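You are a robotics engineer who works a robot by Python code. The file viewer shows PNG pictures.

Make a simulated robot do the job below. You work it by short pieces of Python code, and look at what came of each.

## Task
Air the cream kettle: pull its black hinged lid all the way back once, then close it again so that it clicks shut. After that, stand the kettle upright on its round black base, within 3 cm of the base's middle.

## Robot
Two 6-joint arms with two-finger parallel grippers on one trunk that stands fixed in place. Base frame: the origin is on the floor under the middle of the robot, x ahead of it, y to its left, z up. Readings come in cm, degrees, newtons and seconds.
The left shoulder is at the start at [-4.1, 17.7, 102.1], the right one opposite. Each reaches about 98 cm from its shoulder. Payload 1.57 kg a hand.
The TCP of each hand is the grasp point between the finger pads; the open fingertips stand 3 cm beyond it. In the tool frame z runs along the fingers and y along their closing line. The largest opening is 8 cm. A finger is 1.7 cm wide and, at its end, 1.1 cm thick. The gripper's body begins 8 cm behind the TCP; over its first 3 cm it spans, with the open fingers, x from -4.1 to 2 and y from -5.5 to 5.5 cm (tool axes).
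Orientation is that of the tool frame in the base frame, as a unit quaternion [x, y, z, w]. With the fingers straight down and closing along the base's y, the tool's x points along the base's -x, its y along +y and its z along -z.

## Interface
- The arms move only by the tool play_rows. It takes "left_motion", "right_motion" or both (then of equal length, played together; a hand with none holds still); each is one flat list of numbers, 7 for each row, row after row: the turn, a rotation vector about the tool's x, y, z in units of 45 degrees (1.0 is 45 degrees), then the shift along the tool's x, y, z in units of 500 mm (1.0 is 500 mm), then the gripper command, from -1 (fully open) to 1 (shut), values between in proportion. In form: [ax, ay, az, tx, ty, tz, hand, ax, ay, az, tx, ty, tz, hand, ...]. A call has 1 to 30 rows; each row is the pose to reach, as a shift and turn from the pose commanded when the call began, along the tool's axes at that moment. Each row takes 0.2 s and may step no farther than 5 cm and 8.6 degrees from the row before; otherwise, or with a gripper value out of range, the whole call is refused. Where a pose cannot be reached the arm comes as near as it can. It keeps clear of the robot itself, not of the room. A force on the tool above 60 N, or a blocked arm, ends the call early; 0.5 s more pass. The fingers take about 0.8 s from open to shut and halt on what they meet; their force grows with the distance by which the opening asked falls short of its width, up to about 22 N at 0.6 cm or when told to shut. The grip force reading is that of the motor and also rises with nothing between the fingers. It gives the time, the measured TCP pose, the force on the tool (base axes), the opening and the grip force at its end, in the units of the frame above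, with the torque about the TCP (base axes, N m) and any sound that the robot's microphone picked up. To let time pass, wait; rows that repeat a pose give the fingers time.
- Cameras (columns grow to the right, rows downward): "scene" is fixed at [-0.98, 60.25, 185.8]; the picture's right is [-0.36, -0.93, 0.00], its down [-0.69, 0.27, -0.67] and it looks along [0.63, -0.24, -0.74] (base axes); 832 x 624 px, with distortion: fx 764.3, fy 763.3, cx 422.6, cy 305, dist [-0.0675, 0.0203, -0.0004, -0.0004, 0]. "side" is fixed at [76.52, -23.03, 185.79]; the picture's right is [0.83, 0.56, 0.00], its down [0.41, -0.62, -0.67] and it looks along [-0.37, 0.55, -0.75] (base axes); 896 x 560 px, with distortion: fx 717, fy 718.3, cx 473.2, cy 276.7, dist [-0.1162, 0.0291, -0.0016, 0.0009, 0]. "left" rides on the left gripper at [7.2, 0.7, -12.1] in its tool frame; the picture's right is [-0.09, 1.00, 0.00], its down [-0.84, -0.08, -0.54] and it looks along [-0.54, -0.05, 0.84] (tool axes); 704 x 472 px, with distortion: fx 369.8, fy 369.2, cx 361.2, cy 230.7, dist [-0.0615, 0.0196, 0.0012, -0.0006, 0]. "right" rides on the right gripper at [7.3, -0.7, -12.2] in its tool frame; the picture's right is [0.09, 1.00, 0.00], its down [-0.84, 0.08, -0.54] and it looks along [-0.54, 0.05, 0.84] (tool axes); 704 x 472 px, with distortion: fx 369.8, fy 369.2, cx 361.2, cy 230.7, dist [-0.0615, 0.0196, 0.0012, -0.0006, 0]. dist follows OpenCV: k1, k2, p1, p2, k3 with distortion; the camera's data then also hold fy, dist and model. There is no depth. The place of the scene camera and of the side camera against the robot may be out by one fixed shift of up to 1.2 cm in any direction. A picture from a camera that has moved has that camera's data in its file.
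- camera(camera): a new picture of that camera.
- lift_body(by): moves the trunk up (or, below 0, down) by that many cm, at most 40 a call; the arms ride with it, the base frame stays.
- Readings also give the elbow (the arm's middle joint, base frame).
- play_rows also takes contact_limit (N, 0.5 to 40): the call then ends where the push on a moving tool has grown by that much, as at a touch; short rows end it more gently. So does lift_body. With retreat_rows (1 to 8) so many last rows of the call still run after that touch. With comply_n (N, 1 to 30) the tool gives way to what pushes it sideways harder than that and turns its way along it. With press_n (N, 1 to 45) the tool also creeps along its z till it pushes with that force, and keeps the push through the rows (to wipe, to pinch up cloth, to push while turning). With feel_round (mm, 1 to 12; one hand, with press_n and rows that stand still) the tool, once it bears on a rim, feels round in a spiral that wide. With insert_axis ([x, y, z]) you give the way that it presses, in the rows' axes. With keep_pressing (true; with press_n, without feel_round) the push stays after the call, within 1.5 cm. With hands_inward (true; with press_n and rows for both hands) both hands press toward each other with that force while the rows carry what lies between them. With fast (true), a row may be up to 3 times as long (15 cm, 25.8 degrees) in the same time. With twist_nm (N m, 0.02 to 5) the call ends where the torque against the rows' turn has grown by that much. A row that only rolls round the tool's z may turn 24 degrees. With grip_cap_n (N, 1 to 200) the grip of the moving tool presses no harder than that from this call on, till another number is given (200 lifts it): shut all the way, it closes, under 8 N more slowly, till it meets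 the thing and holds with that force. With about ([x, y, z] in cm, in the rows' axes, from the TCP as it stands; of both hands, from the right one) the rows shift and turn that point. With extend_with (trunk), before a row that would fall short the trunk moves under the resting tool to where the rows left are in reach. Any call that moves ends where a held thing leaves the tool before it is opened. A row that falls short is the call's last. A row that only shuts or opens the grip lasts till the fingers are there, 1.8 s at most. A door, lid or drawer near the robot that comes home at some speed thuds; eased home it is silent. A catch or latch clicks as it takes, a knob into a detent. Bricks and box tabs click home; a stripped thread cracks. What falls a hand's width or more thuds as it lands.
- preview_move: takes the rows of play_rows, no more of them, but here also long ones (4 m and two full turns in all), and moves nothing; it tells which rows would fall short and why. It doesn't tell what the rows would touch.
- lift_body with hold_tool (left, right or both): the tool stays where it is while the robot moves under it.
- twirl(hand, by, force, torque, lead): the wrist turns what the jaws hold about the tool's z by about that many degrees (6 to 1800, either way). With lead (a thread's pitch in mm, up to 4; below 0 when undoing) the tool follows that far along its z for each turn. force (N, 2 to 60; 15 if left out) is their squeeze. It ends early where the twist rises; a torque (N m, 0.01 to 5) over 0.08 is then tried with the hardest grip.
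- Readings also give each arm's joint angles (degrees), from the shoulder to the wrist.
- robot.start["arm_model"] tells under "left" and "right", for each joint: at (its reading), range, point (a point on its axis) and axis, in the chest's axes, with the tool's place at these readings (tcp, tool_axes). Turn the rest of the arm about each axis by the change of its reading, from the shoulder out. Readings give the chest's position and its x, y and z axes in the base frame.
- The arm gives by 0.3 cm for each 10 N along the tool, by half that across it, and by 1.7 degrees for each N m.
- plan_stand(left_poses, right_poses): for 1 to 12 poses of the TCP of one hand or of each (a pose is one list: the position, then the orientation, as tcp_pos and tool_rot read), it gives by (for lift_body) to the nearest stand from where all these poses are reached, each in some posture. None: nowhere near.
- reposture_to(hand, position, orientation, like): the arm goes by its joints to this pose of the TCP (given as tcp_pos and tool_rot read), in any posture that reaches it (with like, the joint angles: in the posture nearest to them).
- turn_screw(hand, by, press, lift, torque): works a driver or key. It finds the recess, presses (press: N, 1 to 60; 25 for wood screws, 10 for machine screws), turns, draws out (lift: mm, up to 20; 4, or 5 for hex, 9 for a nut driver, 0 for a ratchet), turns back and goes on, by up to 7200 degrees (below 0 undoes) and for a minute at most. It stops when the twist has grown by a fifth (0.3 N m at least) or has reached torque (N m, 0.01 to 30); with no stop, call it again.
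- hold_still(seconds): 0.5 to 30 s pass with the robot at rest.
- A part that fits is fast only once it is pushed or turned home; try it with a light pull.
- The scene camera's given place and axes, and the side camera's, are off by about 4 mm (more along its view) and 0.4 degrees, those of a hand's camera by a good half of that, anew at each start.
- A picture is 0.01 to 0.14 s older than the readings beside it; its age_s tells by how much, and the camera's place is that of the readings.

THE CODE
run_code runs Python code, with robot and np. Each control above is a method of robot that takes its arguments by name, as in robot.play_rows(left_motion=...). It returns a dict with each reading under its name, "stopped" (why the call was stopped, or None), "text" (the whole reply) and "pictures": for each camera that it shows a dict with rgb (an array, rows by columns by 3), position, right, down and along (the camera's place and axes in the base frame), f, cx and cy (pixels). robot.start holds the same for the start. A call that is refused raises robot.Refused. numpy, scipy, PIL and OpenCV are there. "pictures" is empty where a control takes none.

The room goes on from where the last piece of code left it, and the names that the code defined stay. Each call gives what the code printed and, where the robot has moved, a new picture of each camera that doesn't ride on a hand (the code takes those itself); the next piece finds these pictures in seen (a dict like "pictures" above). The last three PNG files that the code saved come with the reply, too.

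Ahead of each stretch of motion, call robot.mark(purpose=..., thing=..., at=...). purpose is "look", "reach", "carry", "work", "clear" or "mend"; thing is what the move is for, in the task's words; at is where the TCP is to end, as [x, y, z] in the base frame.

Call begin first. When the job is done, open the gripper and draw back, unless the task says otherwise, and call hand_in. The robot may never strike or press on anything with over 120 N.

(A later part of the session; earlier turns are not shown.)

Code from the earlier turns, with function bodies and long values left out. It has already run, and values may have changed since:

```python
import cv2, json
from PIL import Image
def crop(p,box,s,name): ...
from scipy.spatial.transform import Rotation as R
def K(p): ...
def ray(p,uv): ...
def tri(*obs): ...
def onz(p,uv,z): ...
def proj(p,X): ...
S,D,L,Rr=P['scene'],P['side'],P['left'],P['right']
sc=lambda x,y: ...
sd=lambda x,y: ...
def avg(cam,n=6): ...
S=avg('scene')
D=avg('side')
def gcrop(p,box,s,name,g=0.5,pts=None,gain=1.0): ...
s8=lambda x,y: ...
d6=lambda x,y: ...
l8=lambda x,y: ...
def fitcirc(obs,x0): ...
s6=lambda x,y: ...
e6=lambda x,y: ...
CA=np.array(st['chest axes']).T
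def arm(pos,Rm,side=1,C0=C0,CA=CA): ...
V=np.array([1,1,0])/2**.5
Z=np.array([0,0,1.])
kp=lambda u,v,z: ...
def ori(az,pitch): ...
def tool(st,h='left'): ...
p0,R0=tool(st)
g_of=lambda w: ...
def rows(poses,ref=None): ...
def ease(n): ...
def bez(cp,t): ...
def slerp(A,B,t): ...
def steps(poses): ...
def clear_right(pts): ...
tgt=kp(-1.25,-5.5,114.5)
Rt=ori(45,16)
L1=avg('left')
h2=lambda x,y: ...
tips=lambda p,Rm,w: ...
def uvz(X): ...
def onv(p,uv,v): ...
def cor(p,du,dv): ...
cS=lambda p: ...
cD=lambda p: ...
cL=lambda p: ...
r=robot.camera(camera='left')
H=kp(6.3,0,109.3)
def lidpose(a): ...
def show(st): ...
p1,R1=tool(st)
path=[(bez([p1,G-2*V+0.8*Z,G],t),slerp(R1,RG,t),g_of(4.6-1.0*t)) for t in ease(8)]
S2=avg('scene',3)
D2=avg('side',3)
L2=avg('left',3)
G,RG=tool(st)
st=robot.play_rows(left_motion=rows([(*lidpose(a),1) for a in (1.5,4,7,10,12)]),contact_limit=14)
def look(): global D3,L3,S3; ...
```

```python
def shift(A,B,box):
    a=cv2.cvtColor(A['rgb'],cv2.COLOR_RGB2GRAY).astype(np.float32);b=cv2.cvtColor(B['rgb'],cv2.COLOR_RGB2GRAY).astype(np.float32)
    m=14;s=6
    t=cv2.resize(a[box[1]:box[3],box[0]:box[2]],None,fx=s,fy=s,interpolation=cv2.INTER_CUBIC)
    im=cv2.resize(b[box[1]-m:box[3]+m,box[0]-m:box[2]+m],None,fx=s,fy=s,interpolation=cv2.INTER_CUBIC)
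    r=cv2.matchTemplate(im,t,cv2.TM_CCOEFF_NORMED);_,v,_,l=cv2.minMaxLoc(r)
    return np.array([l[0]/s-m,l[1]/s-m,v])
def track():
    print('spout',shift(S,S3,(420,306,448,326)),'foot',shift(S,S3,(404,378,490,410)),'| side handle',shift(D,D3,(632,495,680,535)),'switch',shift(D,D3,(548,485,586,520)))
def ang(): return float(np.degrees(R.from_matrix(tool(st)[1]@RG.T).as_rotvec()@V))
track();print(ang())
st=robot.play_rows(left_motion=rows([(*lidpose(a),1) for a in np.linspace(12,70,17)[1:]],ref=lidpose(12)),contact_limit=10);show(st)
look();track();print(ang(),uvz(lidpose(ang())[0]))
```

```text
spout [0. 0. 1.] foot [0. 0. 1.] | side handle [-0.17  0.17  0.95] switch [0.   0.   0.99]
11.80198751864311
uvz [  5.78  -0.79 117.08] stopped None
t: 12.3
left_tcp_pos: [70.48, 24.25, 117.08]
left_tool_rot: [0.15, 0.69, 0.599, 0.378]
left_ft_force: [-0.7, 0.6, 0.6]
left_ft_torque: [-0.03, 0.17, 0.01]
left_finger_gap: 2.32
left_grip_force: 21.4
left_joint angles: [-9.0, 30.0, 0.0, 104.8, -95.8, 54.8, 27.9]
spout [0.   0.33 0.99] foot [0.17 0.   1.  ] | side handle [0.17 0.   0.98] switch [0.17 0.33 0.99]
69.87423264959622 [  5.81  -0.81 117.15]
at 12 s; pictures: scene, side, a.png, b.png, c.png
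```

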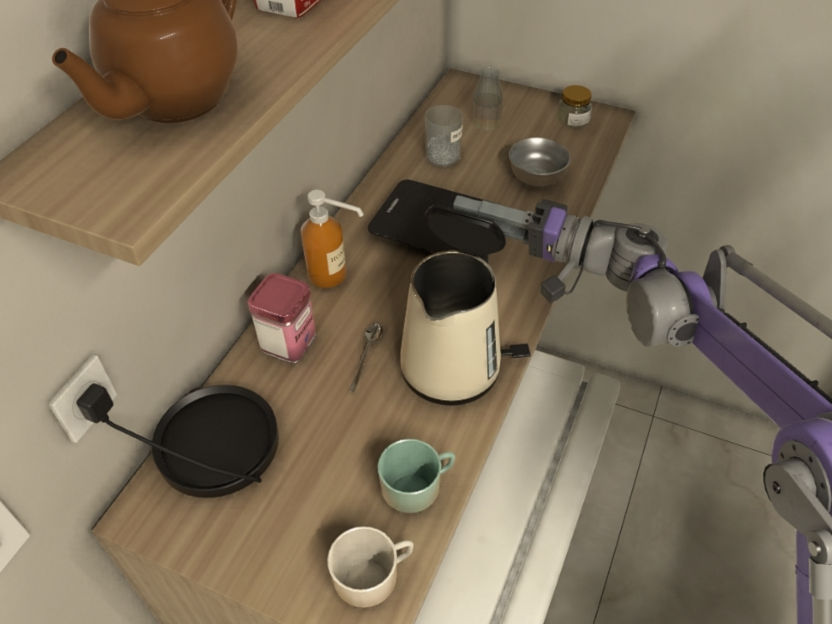

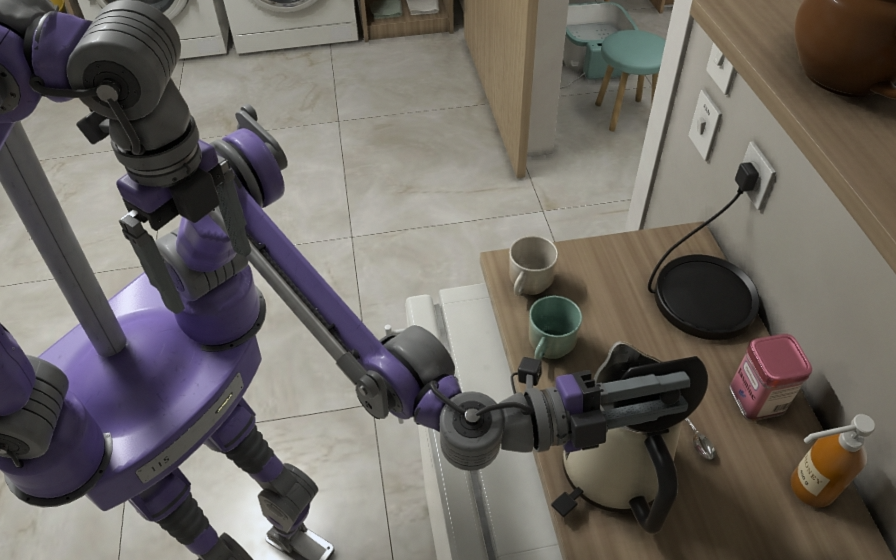

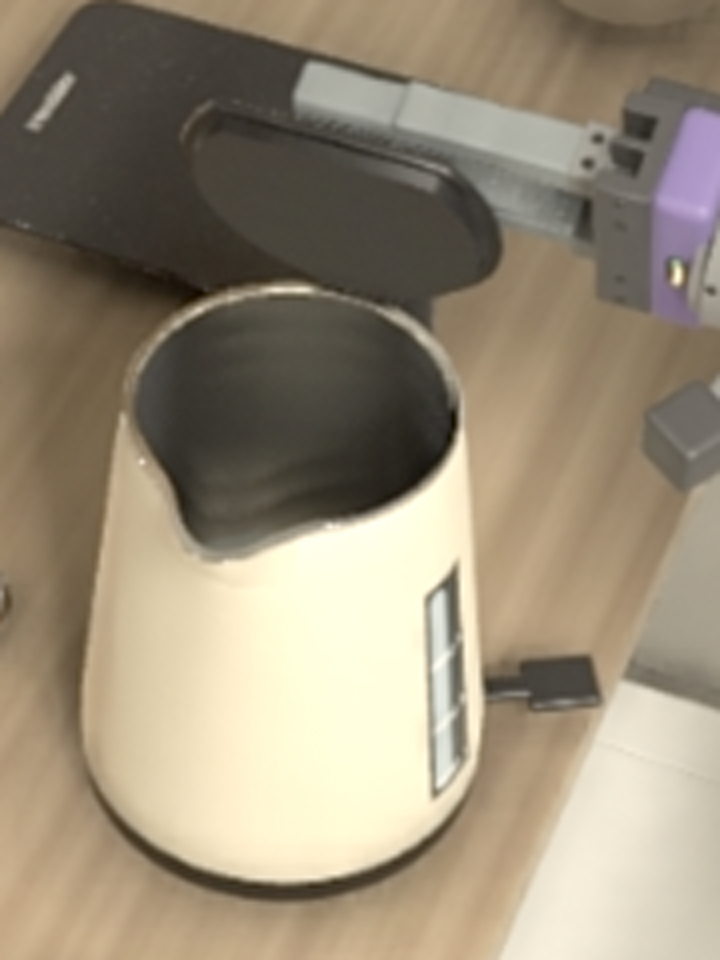

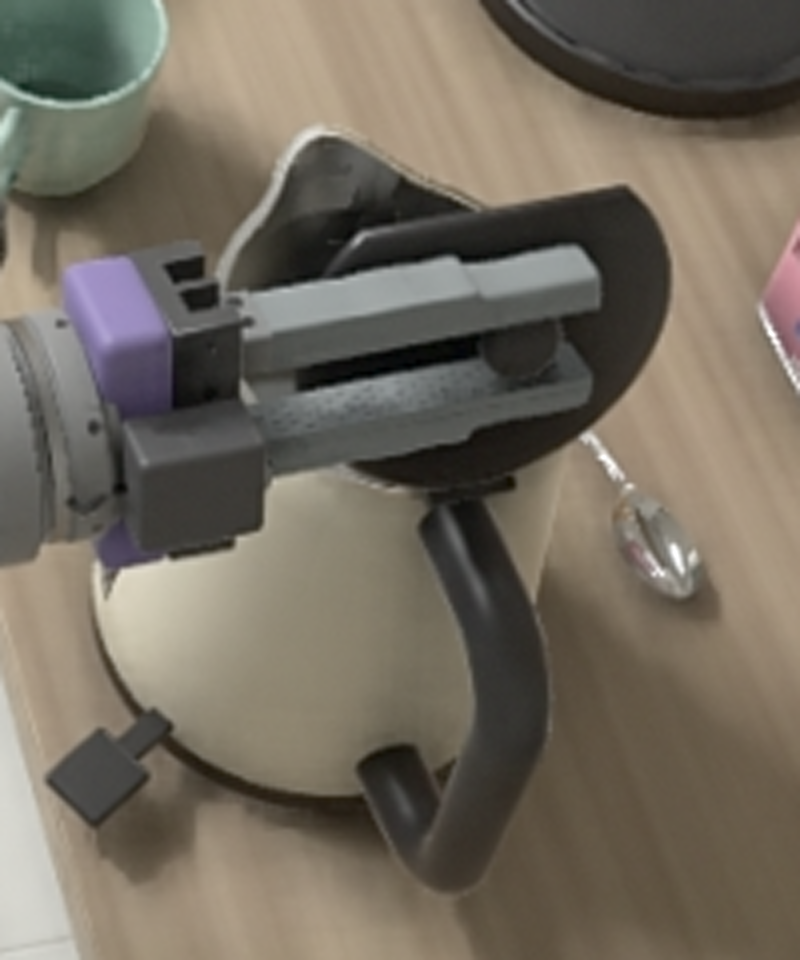

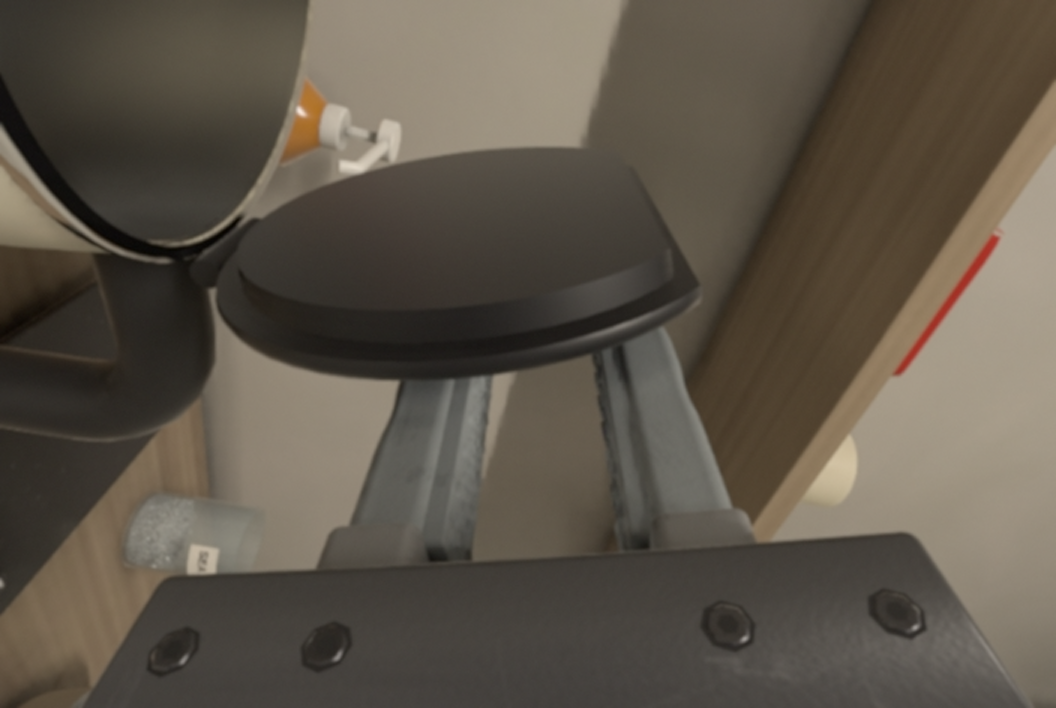

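```python
L70=L3
st=robot.play_rows(left_motion=rows([(*lidpose(a),1) for a in np.arange(72,105,2)],ref=lidpose(70)),contact_limit=4.5,twist_nm=0.35);show(st)
look();track();print(ang(),uvz(lidpose(ang())[0]))
```

```text
uvz [  8.19  -0.69 117.  ] stopped stopped in row 11 (left hand): the force on the tool changed by as much as was asked; the commanded pose now lies on the row's line, as far along as the tool got
t: 15.4
left_tcp_pos: [72.25, 22.62, 117.0]
left_tool_rot: [0.254, 0.656, 0.652, 0.282]
left_ft_force: [-2.1, 2.5, -0.9]
left_ft_torque: [0.18, 0.14, 0.02]
left_finger_gap: 2.31
left_grip_force: 21.6
left_joint angles: [-10.4, 33.4, 0.0, 103.0, -96.3, 56.2, 10.4]
stopped in row 11 (left hand): the force on the tool changed by as much as was asked; the commanded pose now lies on the row's line, as far along as the tool got
spout [ 2.33 -5.33  0.99] foot [ 0.67 -1.83  0.99] | side handle [1.   1.5  0.91] switch [0.33 0.5  0.99]
87.64163016099823 [  8.23  -0.81 116.93]
at 15 s; pictures: scene, side, a.png, b.png, c.png
```

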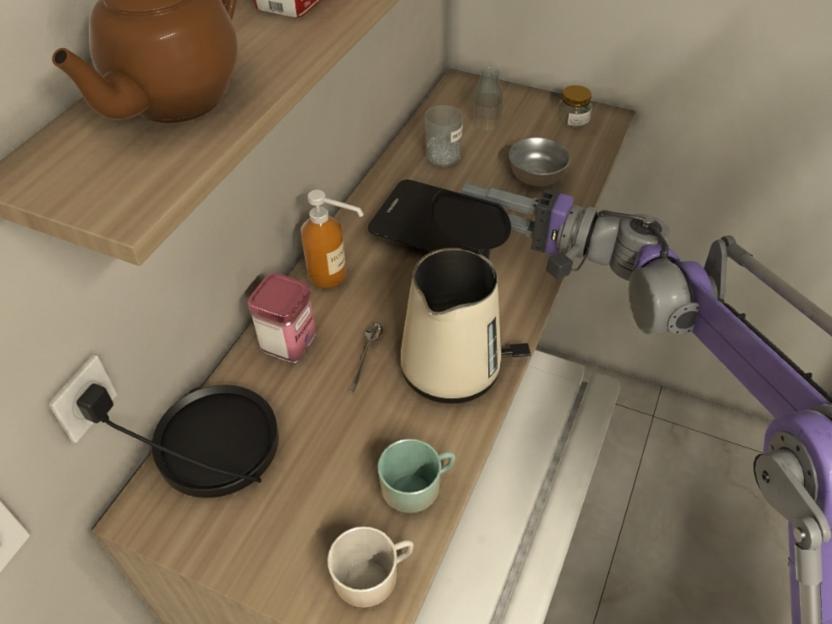

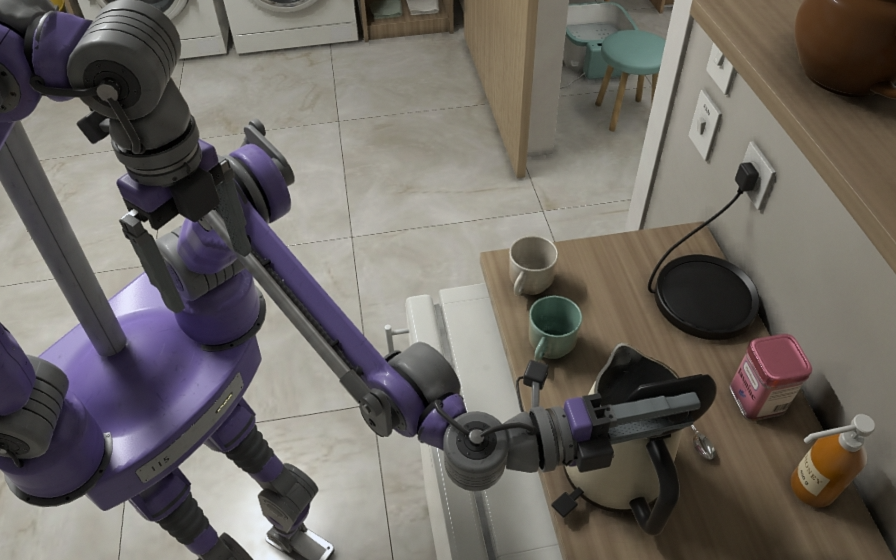

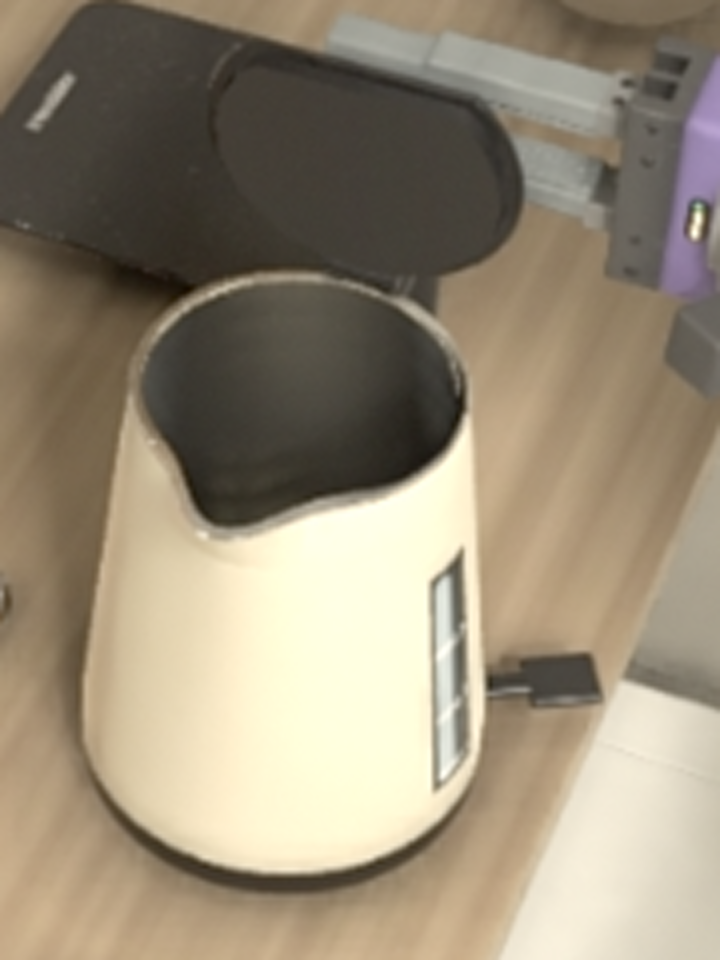

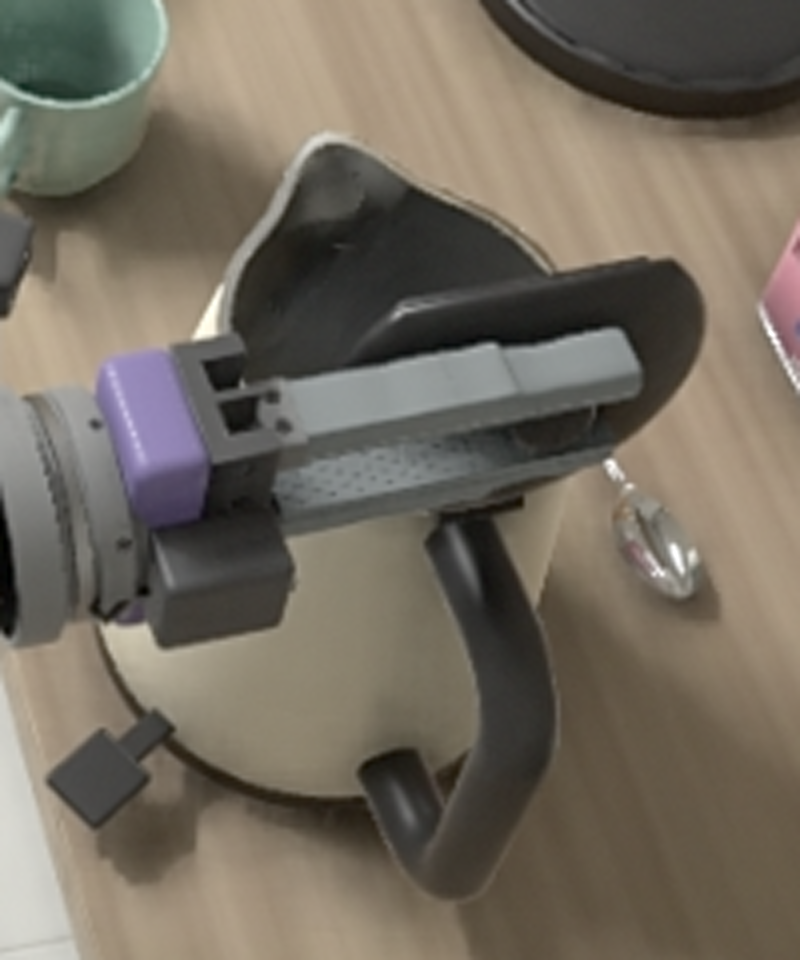

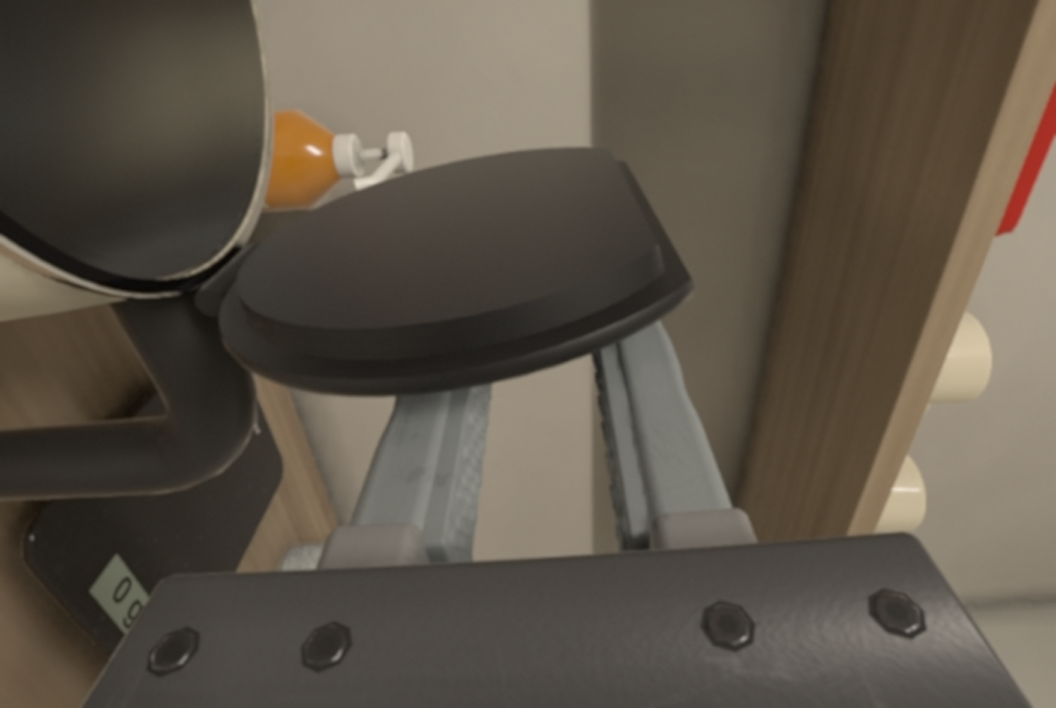

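```python
robot.mark(purpose='work',thing="kettle's lid",at=list(map(float,G)))
angs=list(np.linspace(85,9,20))+[6,3.5,1.5,0,-1]
st=robot.play_rows(left_motion=rows([(*lidpose(a),1) for a in angs]),contact_limit=13);show(st)
look();track();print(ang(),uvz(lidpose(ang())[0]))
im=np.concatenate([L2['rgb'][:330],L3['rgb'][:330]],0);Image.fromarray(im).resize((1056,990)).save('c.png')
```

```text
uvz [ -1.13  -0.75 111.55] stopped None
t: 21.2
left_tcp_pos: [65.62, 29.17, 111.55]
left_tool_rot: [-0.277, 0.651, 0.265, 0.655]
left_ft_force: [0.7, 3.4, 6.9]
left_ft_torque: [0.18, 0.12, -0.05]
left_finger_gap: 2.32
left_grip_force: 21.9
left_joint angles: [-4.4, 26.2, 0.0, 118.8, -95.9, 49.9, 99.6]
heard: click
spout [ 0.17 -0.33  1.  ] foot [ 0.33 -0.33  1.  ] | side handle [-0.17  0.83  0.9 ] switch [0.   0.5  0.98]
-1.1593607579502663 [ -1.29  -0.81 111.39]
at 21 s; pictures: scene, side, a.png, b.png, c.png
```

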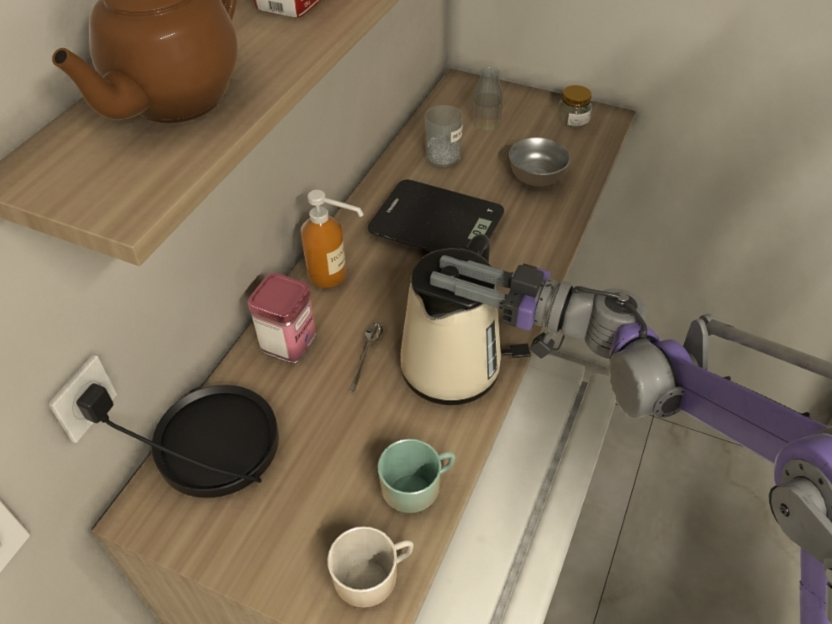

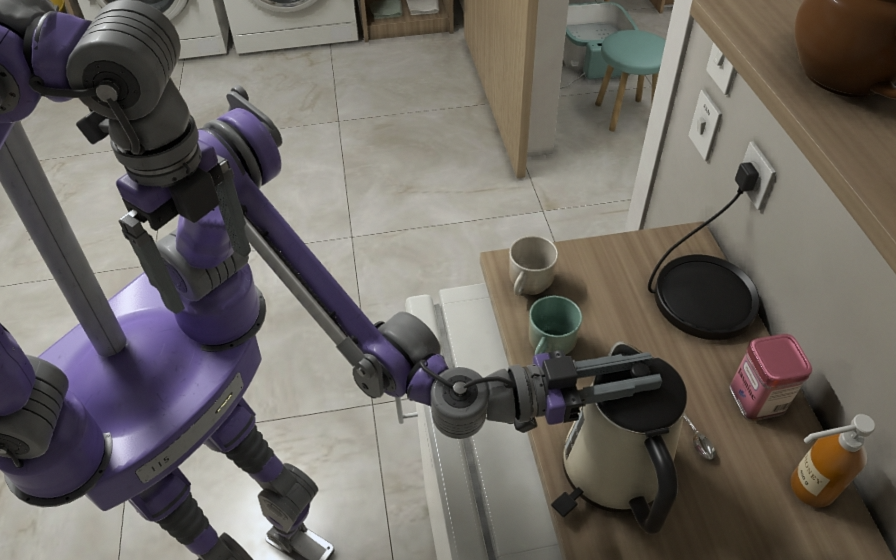

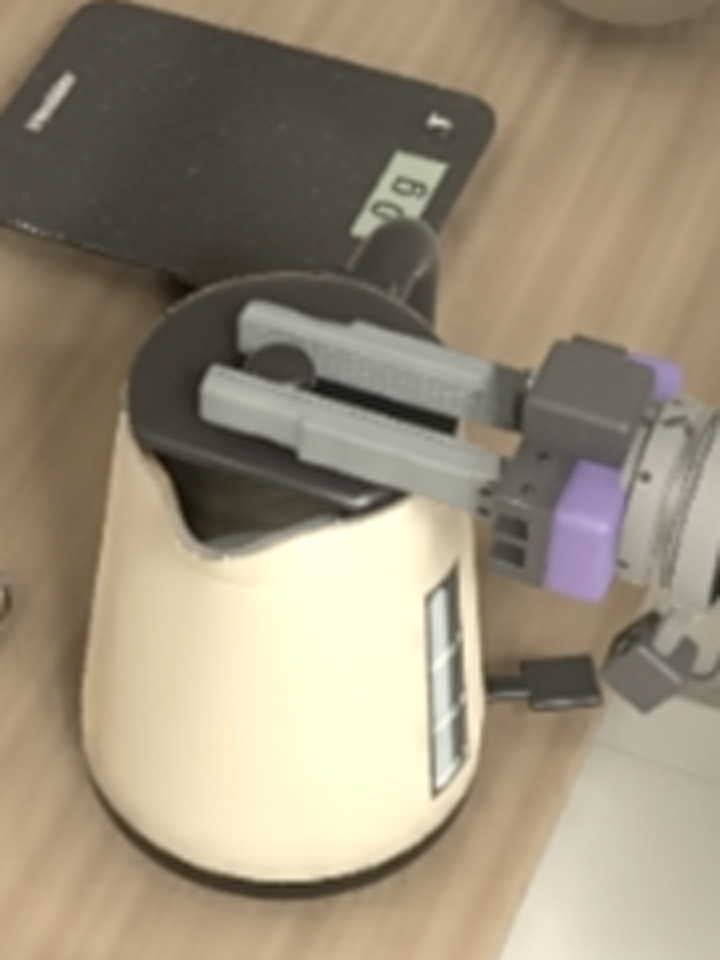

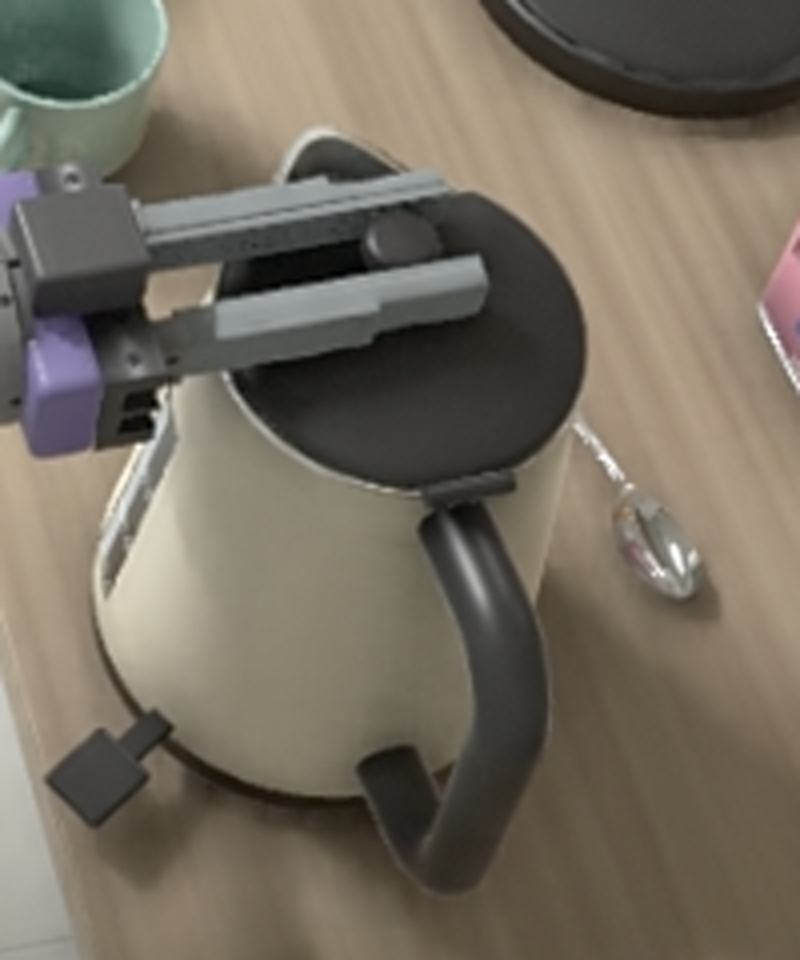

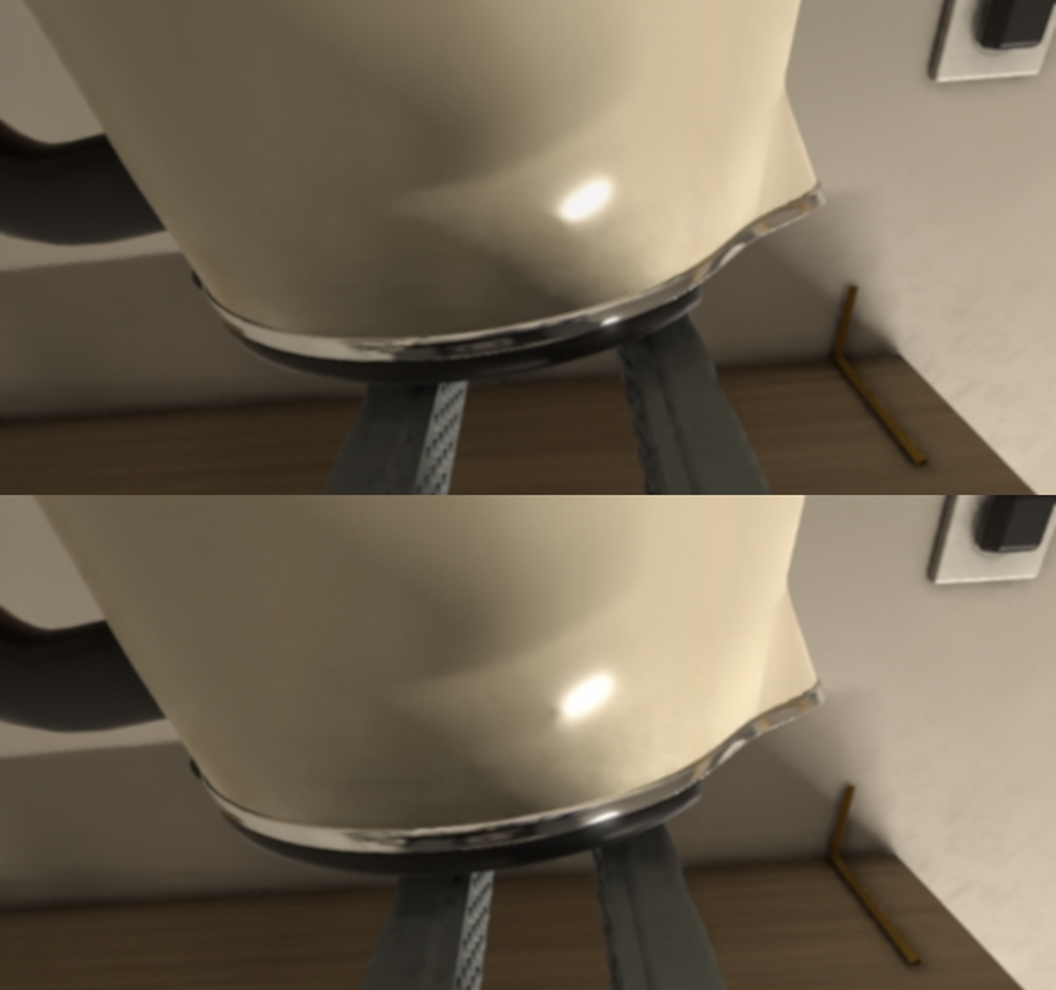

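```python
gcrop(S3,(600,280,832,624),3,'a.png',0.7,gain=1.3)
gcrop(D3,(180,70,480,440),3,'b.png',0.7,gain=1.5)
j,pts=arm(*tool(st));print(j,pts)
print(proj(cS(S3),pts),proj(cD(D3),pts))
print(tri((cS(S3),(707,325)),(cD(D3),(364,364))))
print(tri((cS(S3),(699,373)),(cD(D3),(368,381))))
```

```text
[ -4.41  25.92 118.64 -95.94  49.8   99.49] [[ 14.34  16.48 130.96]
 [ 40.18  14.36 112.71]
 [ 50.08  13.59 111.58]]
[[852.17 485.69]
 [652.6  377.73]
 [613.83 324.21]] [[227.03 158.65]
 [395.45 356.15]
 [457.94 403.85]]
(array([ 40.94,   8.2 , 119.04]), array([0.13, 0.13]))
(array([ 39.15,   9.17, 112.73]), array([0.66, 0.66]))
at 21 s; pictures: a.png, b.png
```

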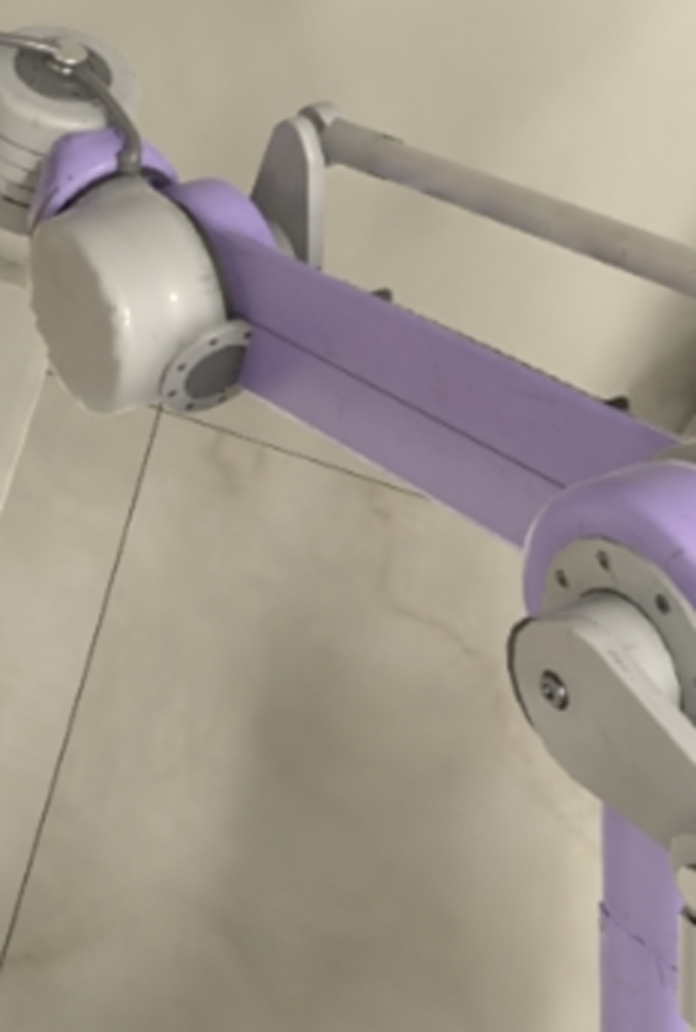

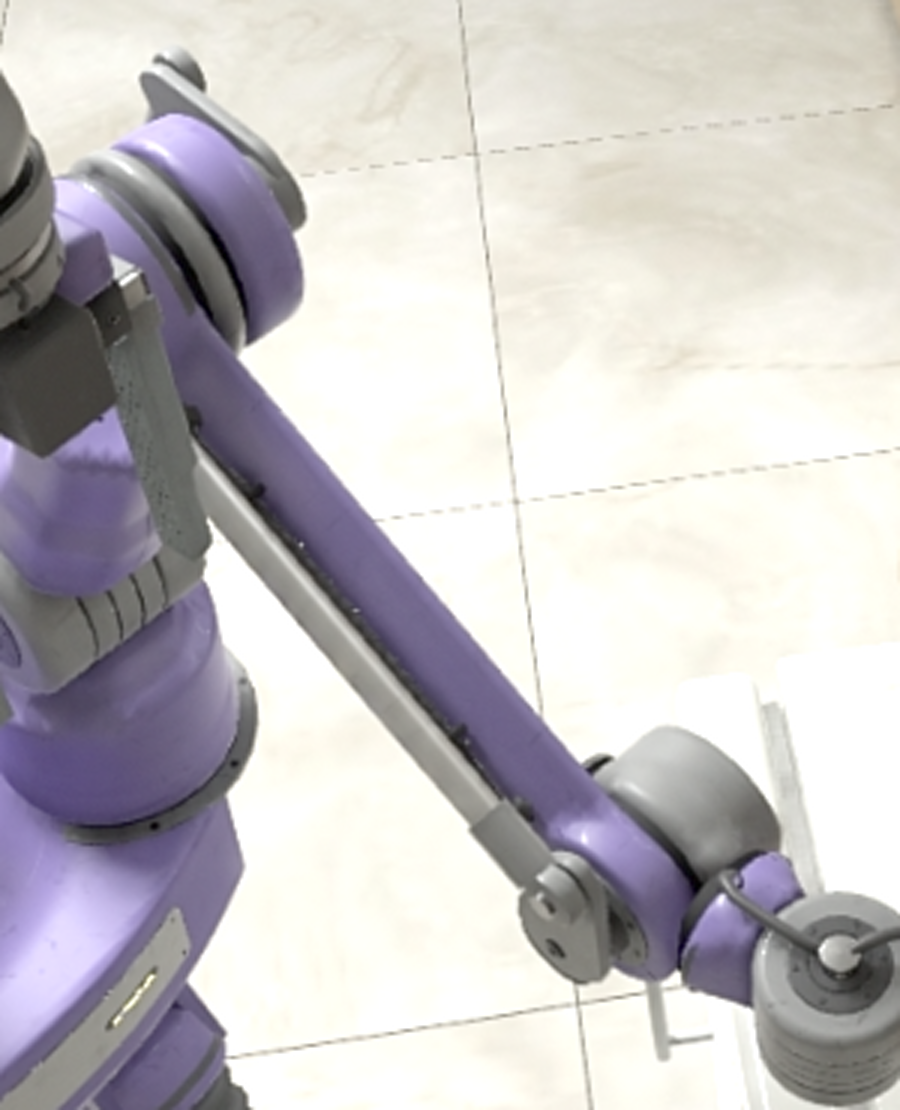

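```python
def rodgap(q,Q,rp):
    j,pts=arm(q,Q);a=np.radians(j[0]);off=CA@np.array([6*np.sin(a),-6*np.cos(a),6.35])
    sam=np.linspace(pts[0],pts[1],80)+off
    rs=np.linspace(rp+[0,4.55,-2.5],rp+[0,4.7,20],50)
    return np.linalg.norm(sam[:,None]-rs[None],axis=2).min()-1.5
rp0,RR0=tool(st,'right');print(rp0,st['right_ft_force'])
old=[(bez([p0,p0+[18,3,-9],tgt-3*V+[-5,3,2],tgt],t),slerp(R0,Rt,t**1.25)) for t in ease(20)]
print('earlier',np.array([rodgap(q,Q,rp0) for q,Q in old]),np.array([rodgap(*lidpose(a),rp0) for a in (0,30,60,90)]))
HC=np.array([(6.3,107.3),(10.1,107.3),(11.1,107.1),(11.9,106.5),(12.45,105.7),(12.65,104.75),(12.65,97),(11.9,95.3),(10.1,94.6),(7.5,94.6)])
HP=np.concatenate([np.linspace(kp(a[0],.15,a[1]),kp(b[0],.15,b[1]),15) for a,b in zip(HC,HC[1:])])
def handpts(w):
    o=[]
    for s in (-1,1):
        for z in np.arange(-8,3.01,.5):
            t=1.1 if z>0 else 1.7
            for x in (-.85,0,.85):
                for y in (0,t/2,t): o.append((x,s*(w/2+y),z))
    for x in np.linspace(-4.1,2,5):
        for y in np.linspace(-5.5,5.5,9):
            for z in (-8,-11): o.append((x,y,z))
    for x in (5.5,9.5):
        for y in (-1.3,2.7): o.append((x,y,-10.5))
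    return np.array(o)
def kgap(q,Q,w):
    X=q+handpts(w)@Q.T
    dh=np.linalg.norm(X[:,None]-HP[None],axis=2).min()-1.2
    r=np.linalg.norm((X-kp(.2,.15,0))[:,:2],axis=1);rb=np.interp(X[:,2],[90,93,109],[8,8,6.3])
    db=np.maximum(r-rb,X[:,2]-110.2).min()
    rk=np.linalg.norm((X-kp(-1.1,.2,0))[:,:2],axis=1);dk=np.maximum(rk-1.25,X[:,2]-112.2).min()
    return np.array([dh,db,dk])
from scipy.interpolate import CubicSpline
p1,R1=tool(st)
RH=ori(45,38);GH=kp(12.65,.15,104.1);PRE=GH-5.5*RH[:,2]-0.5*Z
way=np.array([p1,kp(-1.1,-2.3,113.6),kp(4,-4.4,114.6),kp(10.5,-5.4,112),PRE]);s=np.r_[0,np.cumsum(np.linalg.norm(np.diff(way,axis=0),axis=1))];cs=CubicSpline(s/s[-1],way,bc_type='natural')
path=[(cs(t),slerp(R1,RH,t**1.2),g_of(4.6)) for t in ease(14)]
rpath=[(rp0+np.array([0,-10,0])*t,RR0,-1) for t in list(ease(7))+[1]*7]
for (q,Q,g),(rp,_,_) in zip(path,rpath): print(uvz(q),kgap(q,Q,4.6),round(rodgap(q,Q,rp),1),round(rodgap(q,Q,rp0),1))
print(steps(path))
print(robot.preview_move(left_motion=rows(path),right_motion=rows(rpath,ref=(rp0,RR0)))['text'])
```

```text
[ 28.56   0.82 135.5 ] [-0.5, 0.1, -1.1]
earlier [17.79 17.5  17.05 16.46 15.7  14.79 13.72 12.57 11.25  9.78  8.22  6.66
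  5.18  3.88  2.81  1.98  1.39  1.1   1.04  1.04] [4.69 2.94 1.29 0.77]
[ -1.17  -0.94 111.82] [4.01 0.69 0.97] 5.0 4.6
[ -1.25  -1.48 112.55] [4.73 1.38 0.9 ] 5.7 4.2
[ -1.13  -2.24 113.53] [5.46 2.27 1.03] 6.8 3.6
[ -0.25  -3.05 114.33] [5.53 2.94 0.95] 7.8 2.5
[  1.59  -3.78 114.68] [5.16 3.14 1.14] 8.5 1.2
[  4.03  -4.41 114.6 ] [4.92 2.88 1.3 ] 8.7 -0.2
[  6.46  -4.96 114.2 ] [4.6  2.29 3.38] 8.3 -1.1
[  8.57  -5.33 113.45] [4.01 1.36 5.47] 7.6 -0.9
[ 10.2   -5.42 112.32] [3.18 0.89 7.05] 7.4 -0.7
[ 11.26  -5.22 110.89] [2.26 1.71 8.02] 7.5 -0.7
[ 11.92  -4.87 109.4 ] [1.16 2.21 8.59] 7.9 -0.5
[ 12.32  -4.52 108.14] [0.55 2.39 8.93] 8.2 -0.1
[ 12.57  -4.27 107.29] [0.68 2.49 9.14] 8.5 0.2
[ 12.65  -4.18 106.99] [0.82 2.53 9.21] 8.6 0.4
[2.53 4.3 ]
every row is in reach
at 21 s; pictures: scene, side
```

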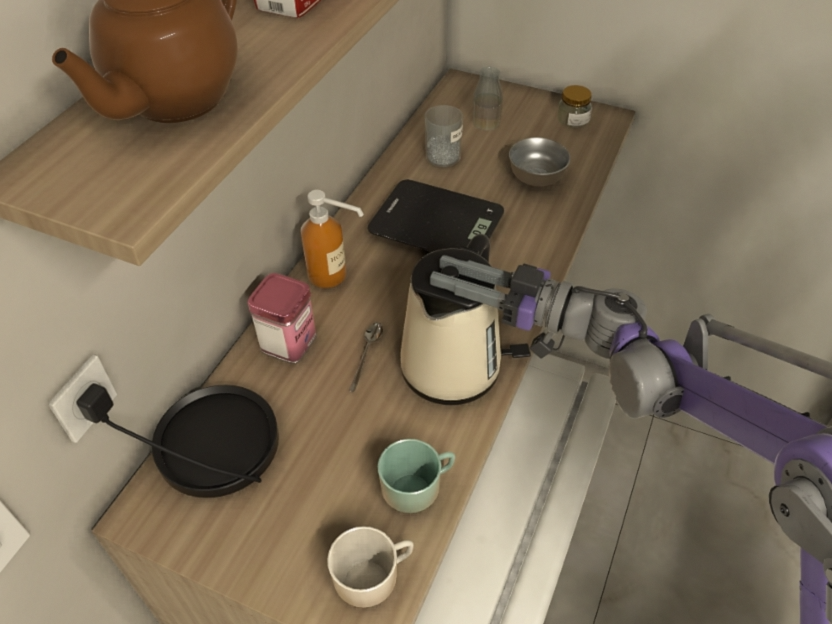

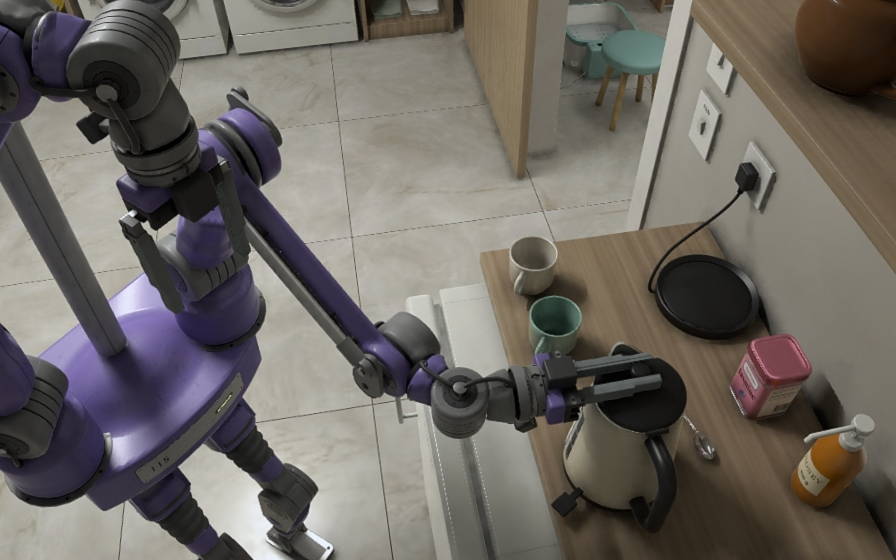

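```python
robot.mark(purpose='clear',thing="kettle's lid knob",at=list(map(float,p1)))
st=robot.play_rows(left_motion=[0,0,0,0,0,0,g_of(4.6)]);show(st)
assert st['left_finger_gap']>4
p1,R1=tool(st)
PRE=GH-6.3*RH[:,2]-0.5*Z
way=np.array([p1,kp(-1.1,-2.5,113.6),kp(4,-5,114.6),kp(10.7,-6.2,112),PRE]);s=np.r_[0,np.cumsum(np.linalg.norm(np.diff(way,axis=0),axis=1))];cs=CubicSpline(s/s[-1],way,bc_type='natural')
path=[(cs(t),slerp(R1,RH,t**1.2),g_of(4.6)) for t in ease(14)]
rpath=[(rp0+np.array([0,-9,0])*t,RR0,-1) for t in list(ease(8))+[1]*6]
gaps=np.min([list(kgap(q,Q,4.6))+[rodgap(q,Q,rp)] for (q,Q,g),(rp,_,_) in zip(path,rpath)],0);print(gaps);assert gaps.min()>0.45
robot.mark(purpose='reach',thing="kettle's handle",at=list(map(float,GH)))
st=robot.play_rows(left_motion=rows(path),right_motion=rows(rpath,ref=(rp0,RR0)));show(st)
look();track()
gcrop(cL(L3),(0,0,704,472),2,'c.png',0.8,pts=HP)
```

```text
uvz [ -1.12  -0.74 111.56] stopped None
t: 22.8
left_tcp_pos: [65.63, 29.17, 111.56]
left_tool_rot: [-0.277, 0.651, 0.265, 0.655]
left_ft_force: [-0.8, -0.9, 1.1]
left_mean force: [0.07, 0.35, 0.02]
left_ft_torque: [-0.02, -0.02, 0.0]
left_finger_gap: 4.6
left_grip_force: 0.1
left_joint angles: [-4.4, 26.1, 0.0, 118.7, -96.0, 49.9, 99.6]
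[1.06 0.69 0.89 4.83]
uvz [ 12.66  -4.82 107.38] stopped None
t: 26.1
left_tcp_pos: [72.5, 16.54, 107.38]
left_tool_rot: [-0.343, 0.83, 0.166, 0.408]
left_ft_force: [0.5, -0.2, -0.2]
left_ft_torque: [-0.02, -0.01, 0.01]
left_finger_gap: 4.6
left_grip_force: 0.1
left_joint angles: [-12.2, 38.6, 0.0, 91.7, -51.1, 60.3, 73.9]
right joints allow a turn about the tool's z of: [150.0, -190.0]
spout [ 0.17 -0.33  1.  ] foot [ 0.33 -0.33  1.  ] | side handle [0.17 0.33 0.57] switch [4.17 8.33 0.57]
at 26 s; pictures: scene, side, a.png, b.png, c.png
```

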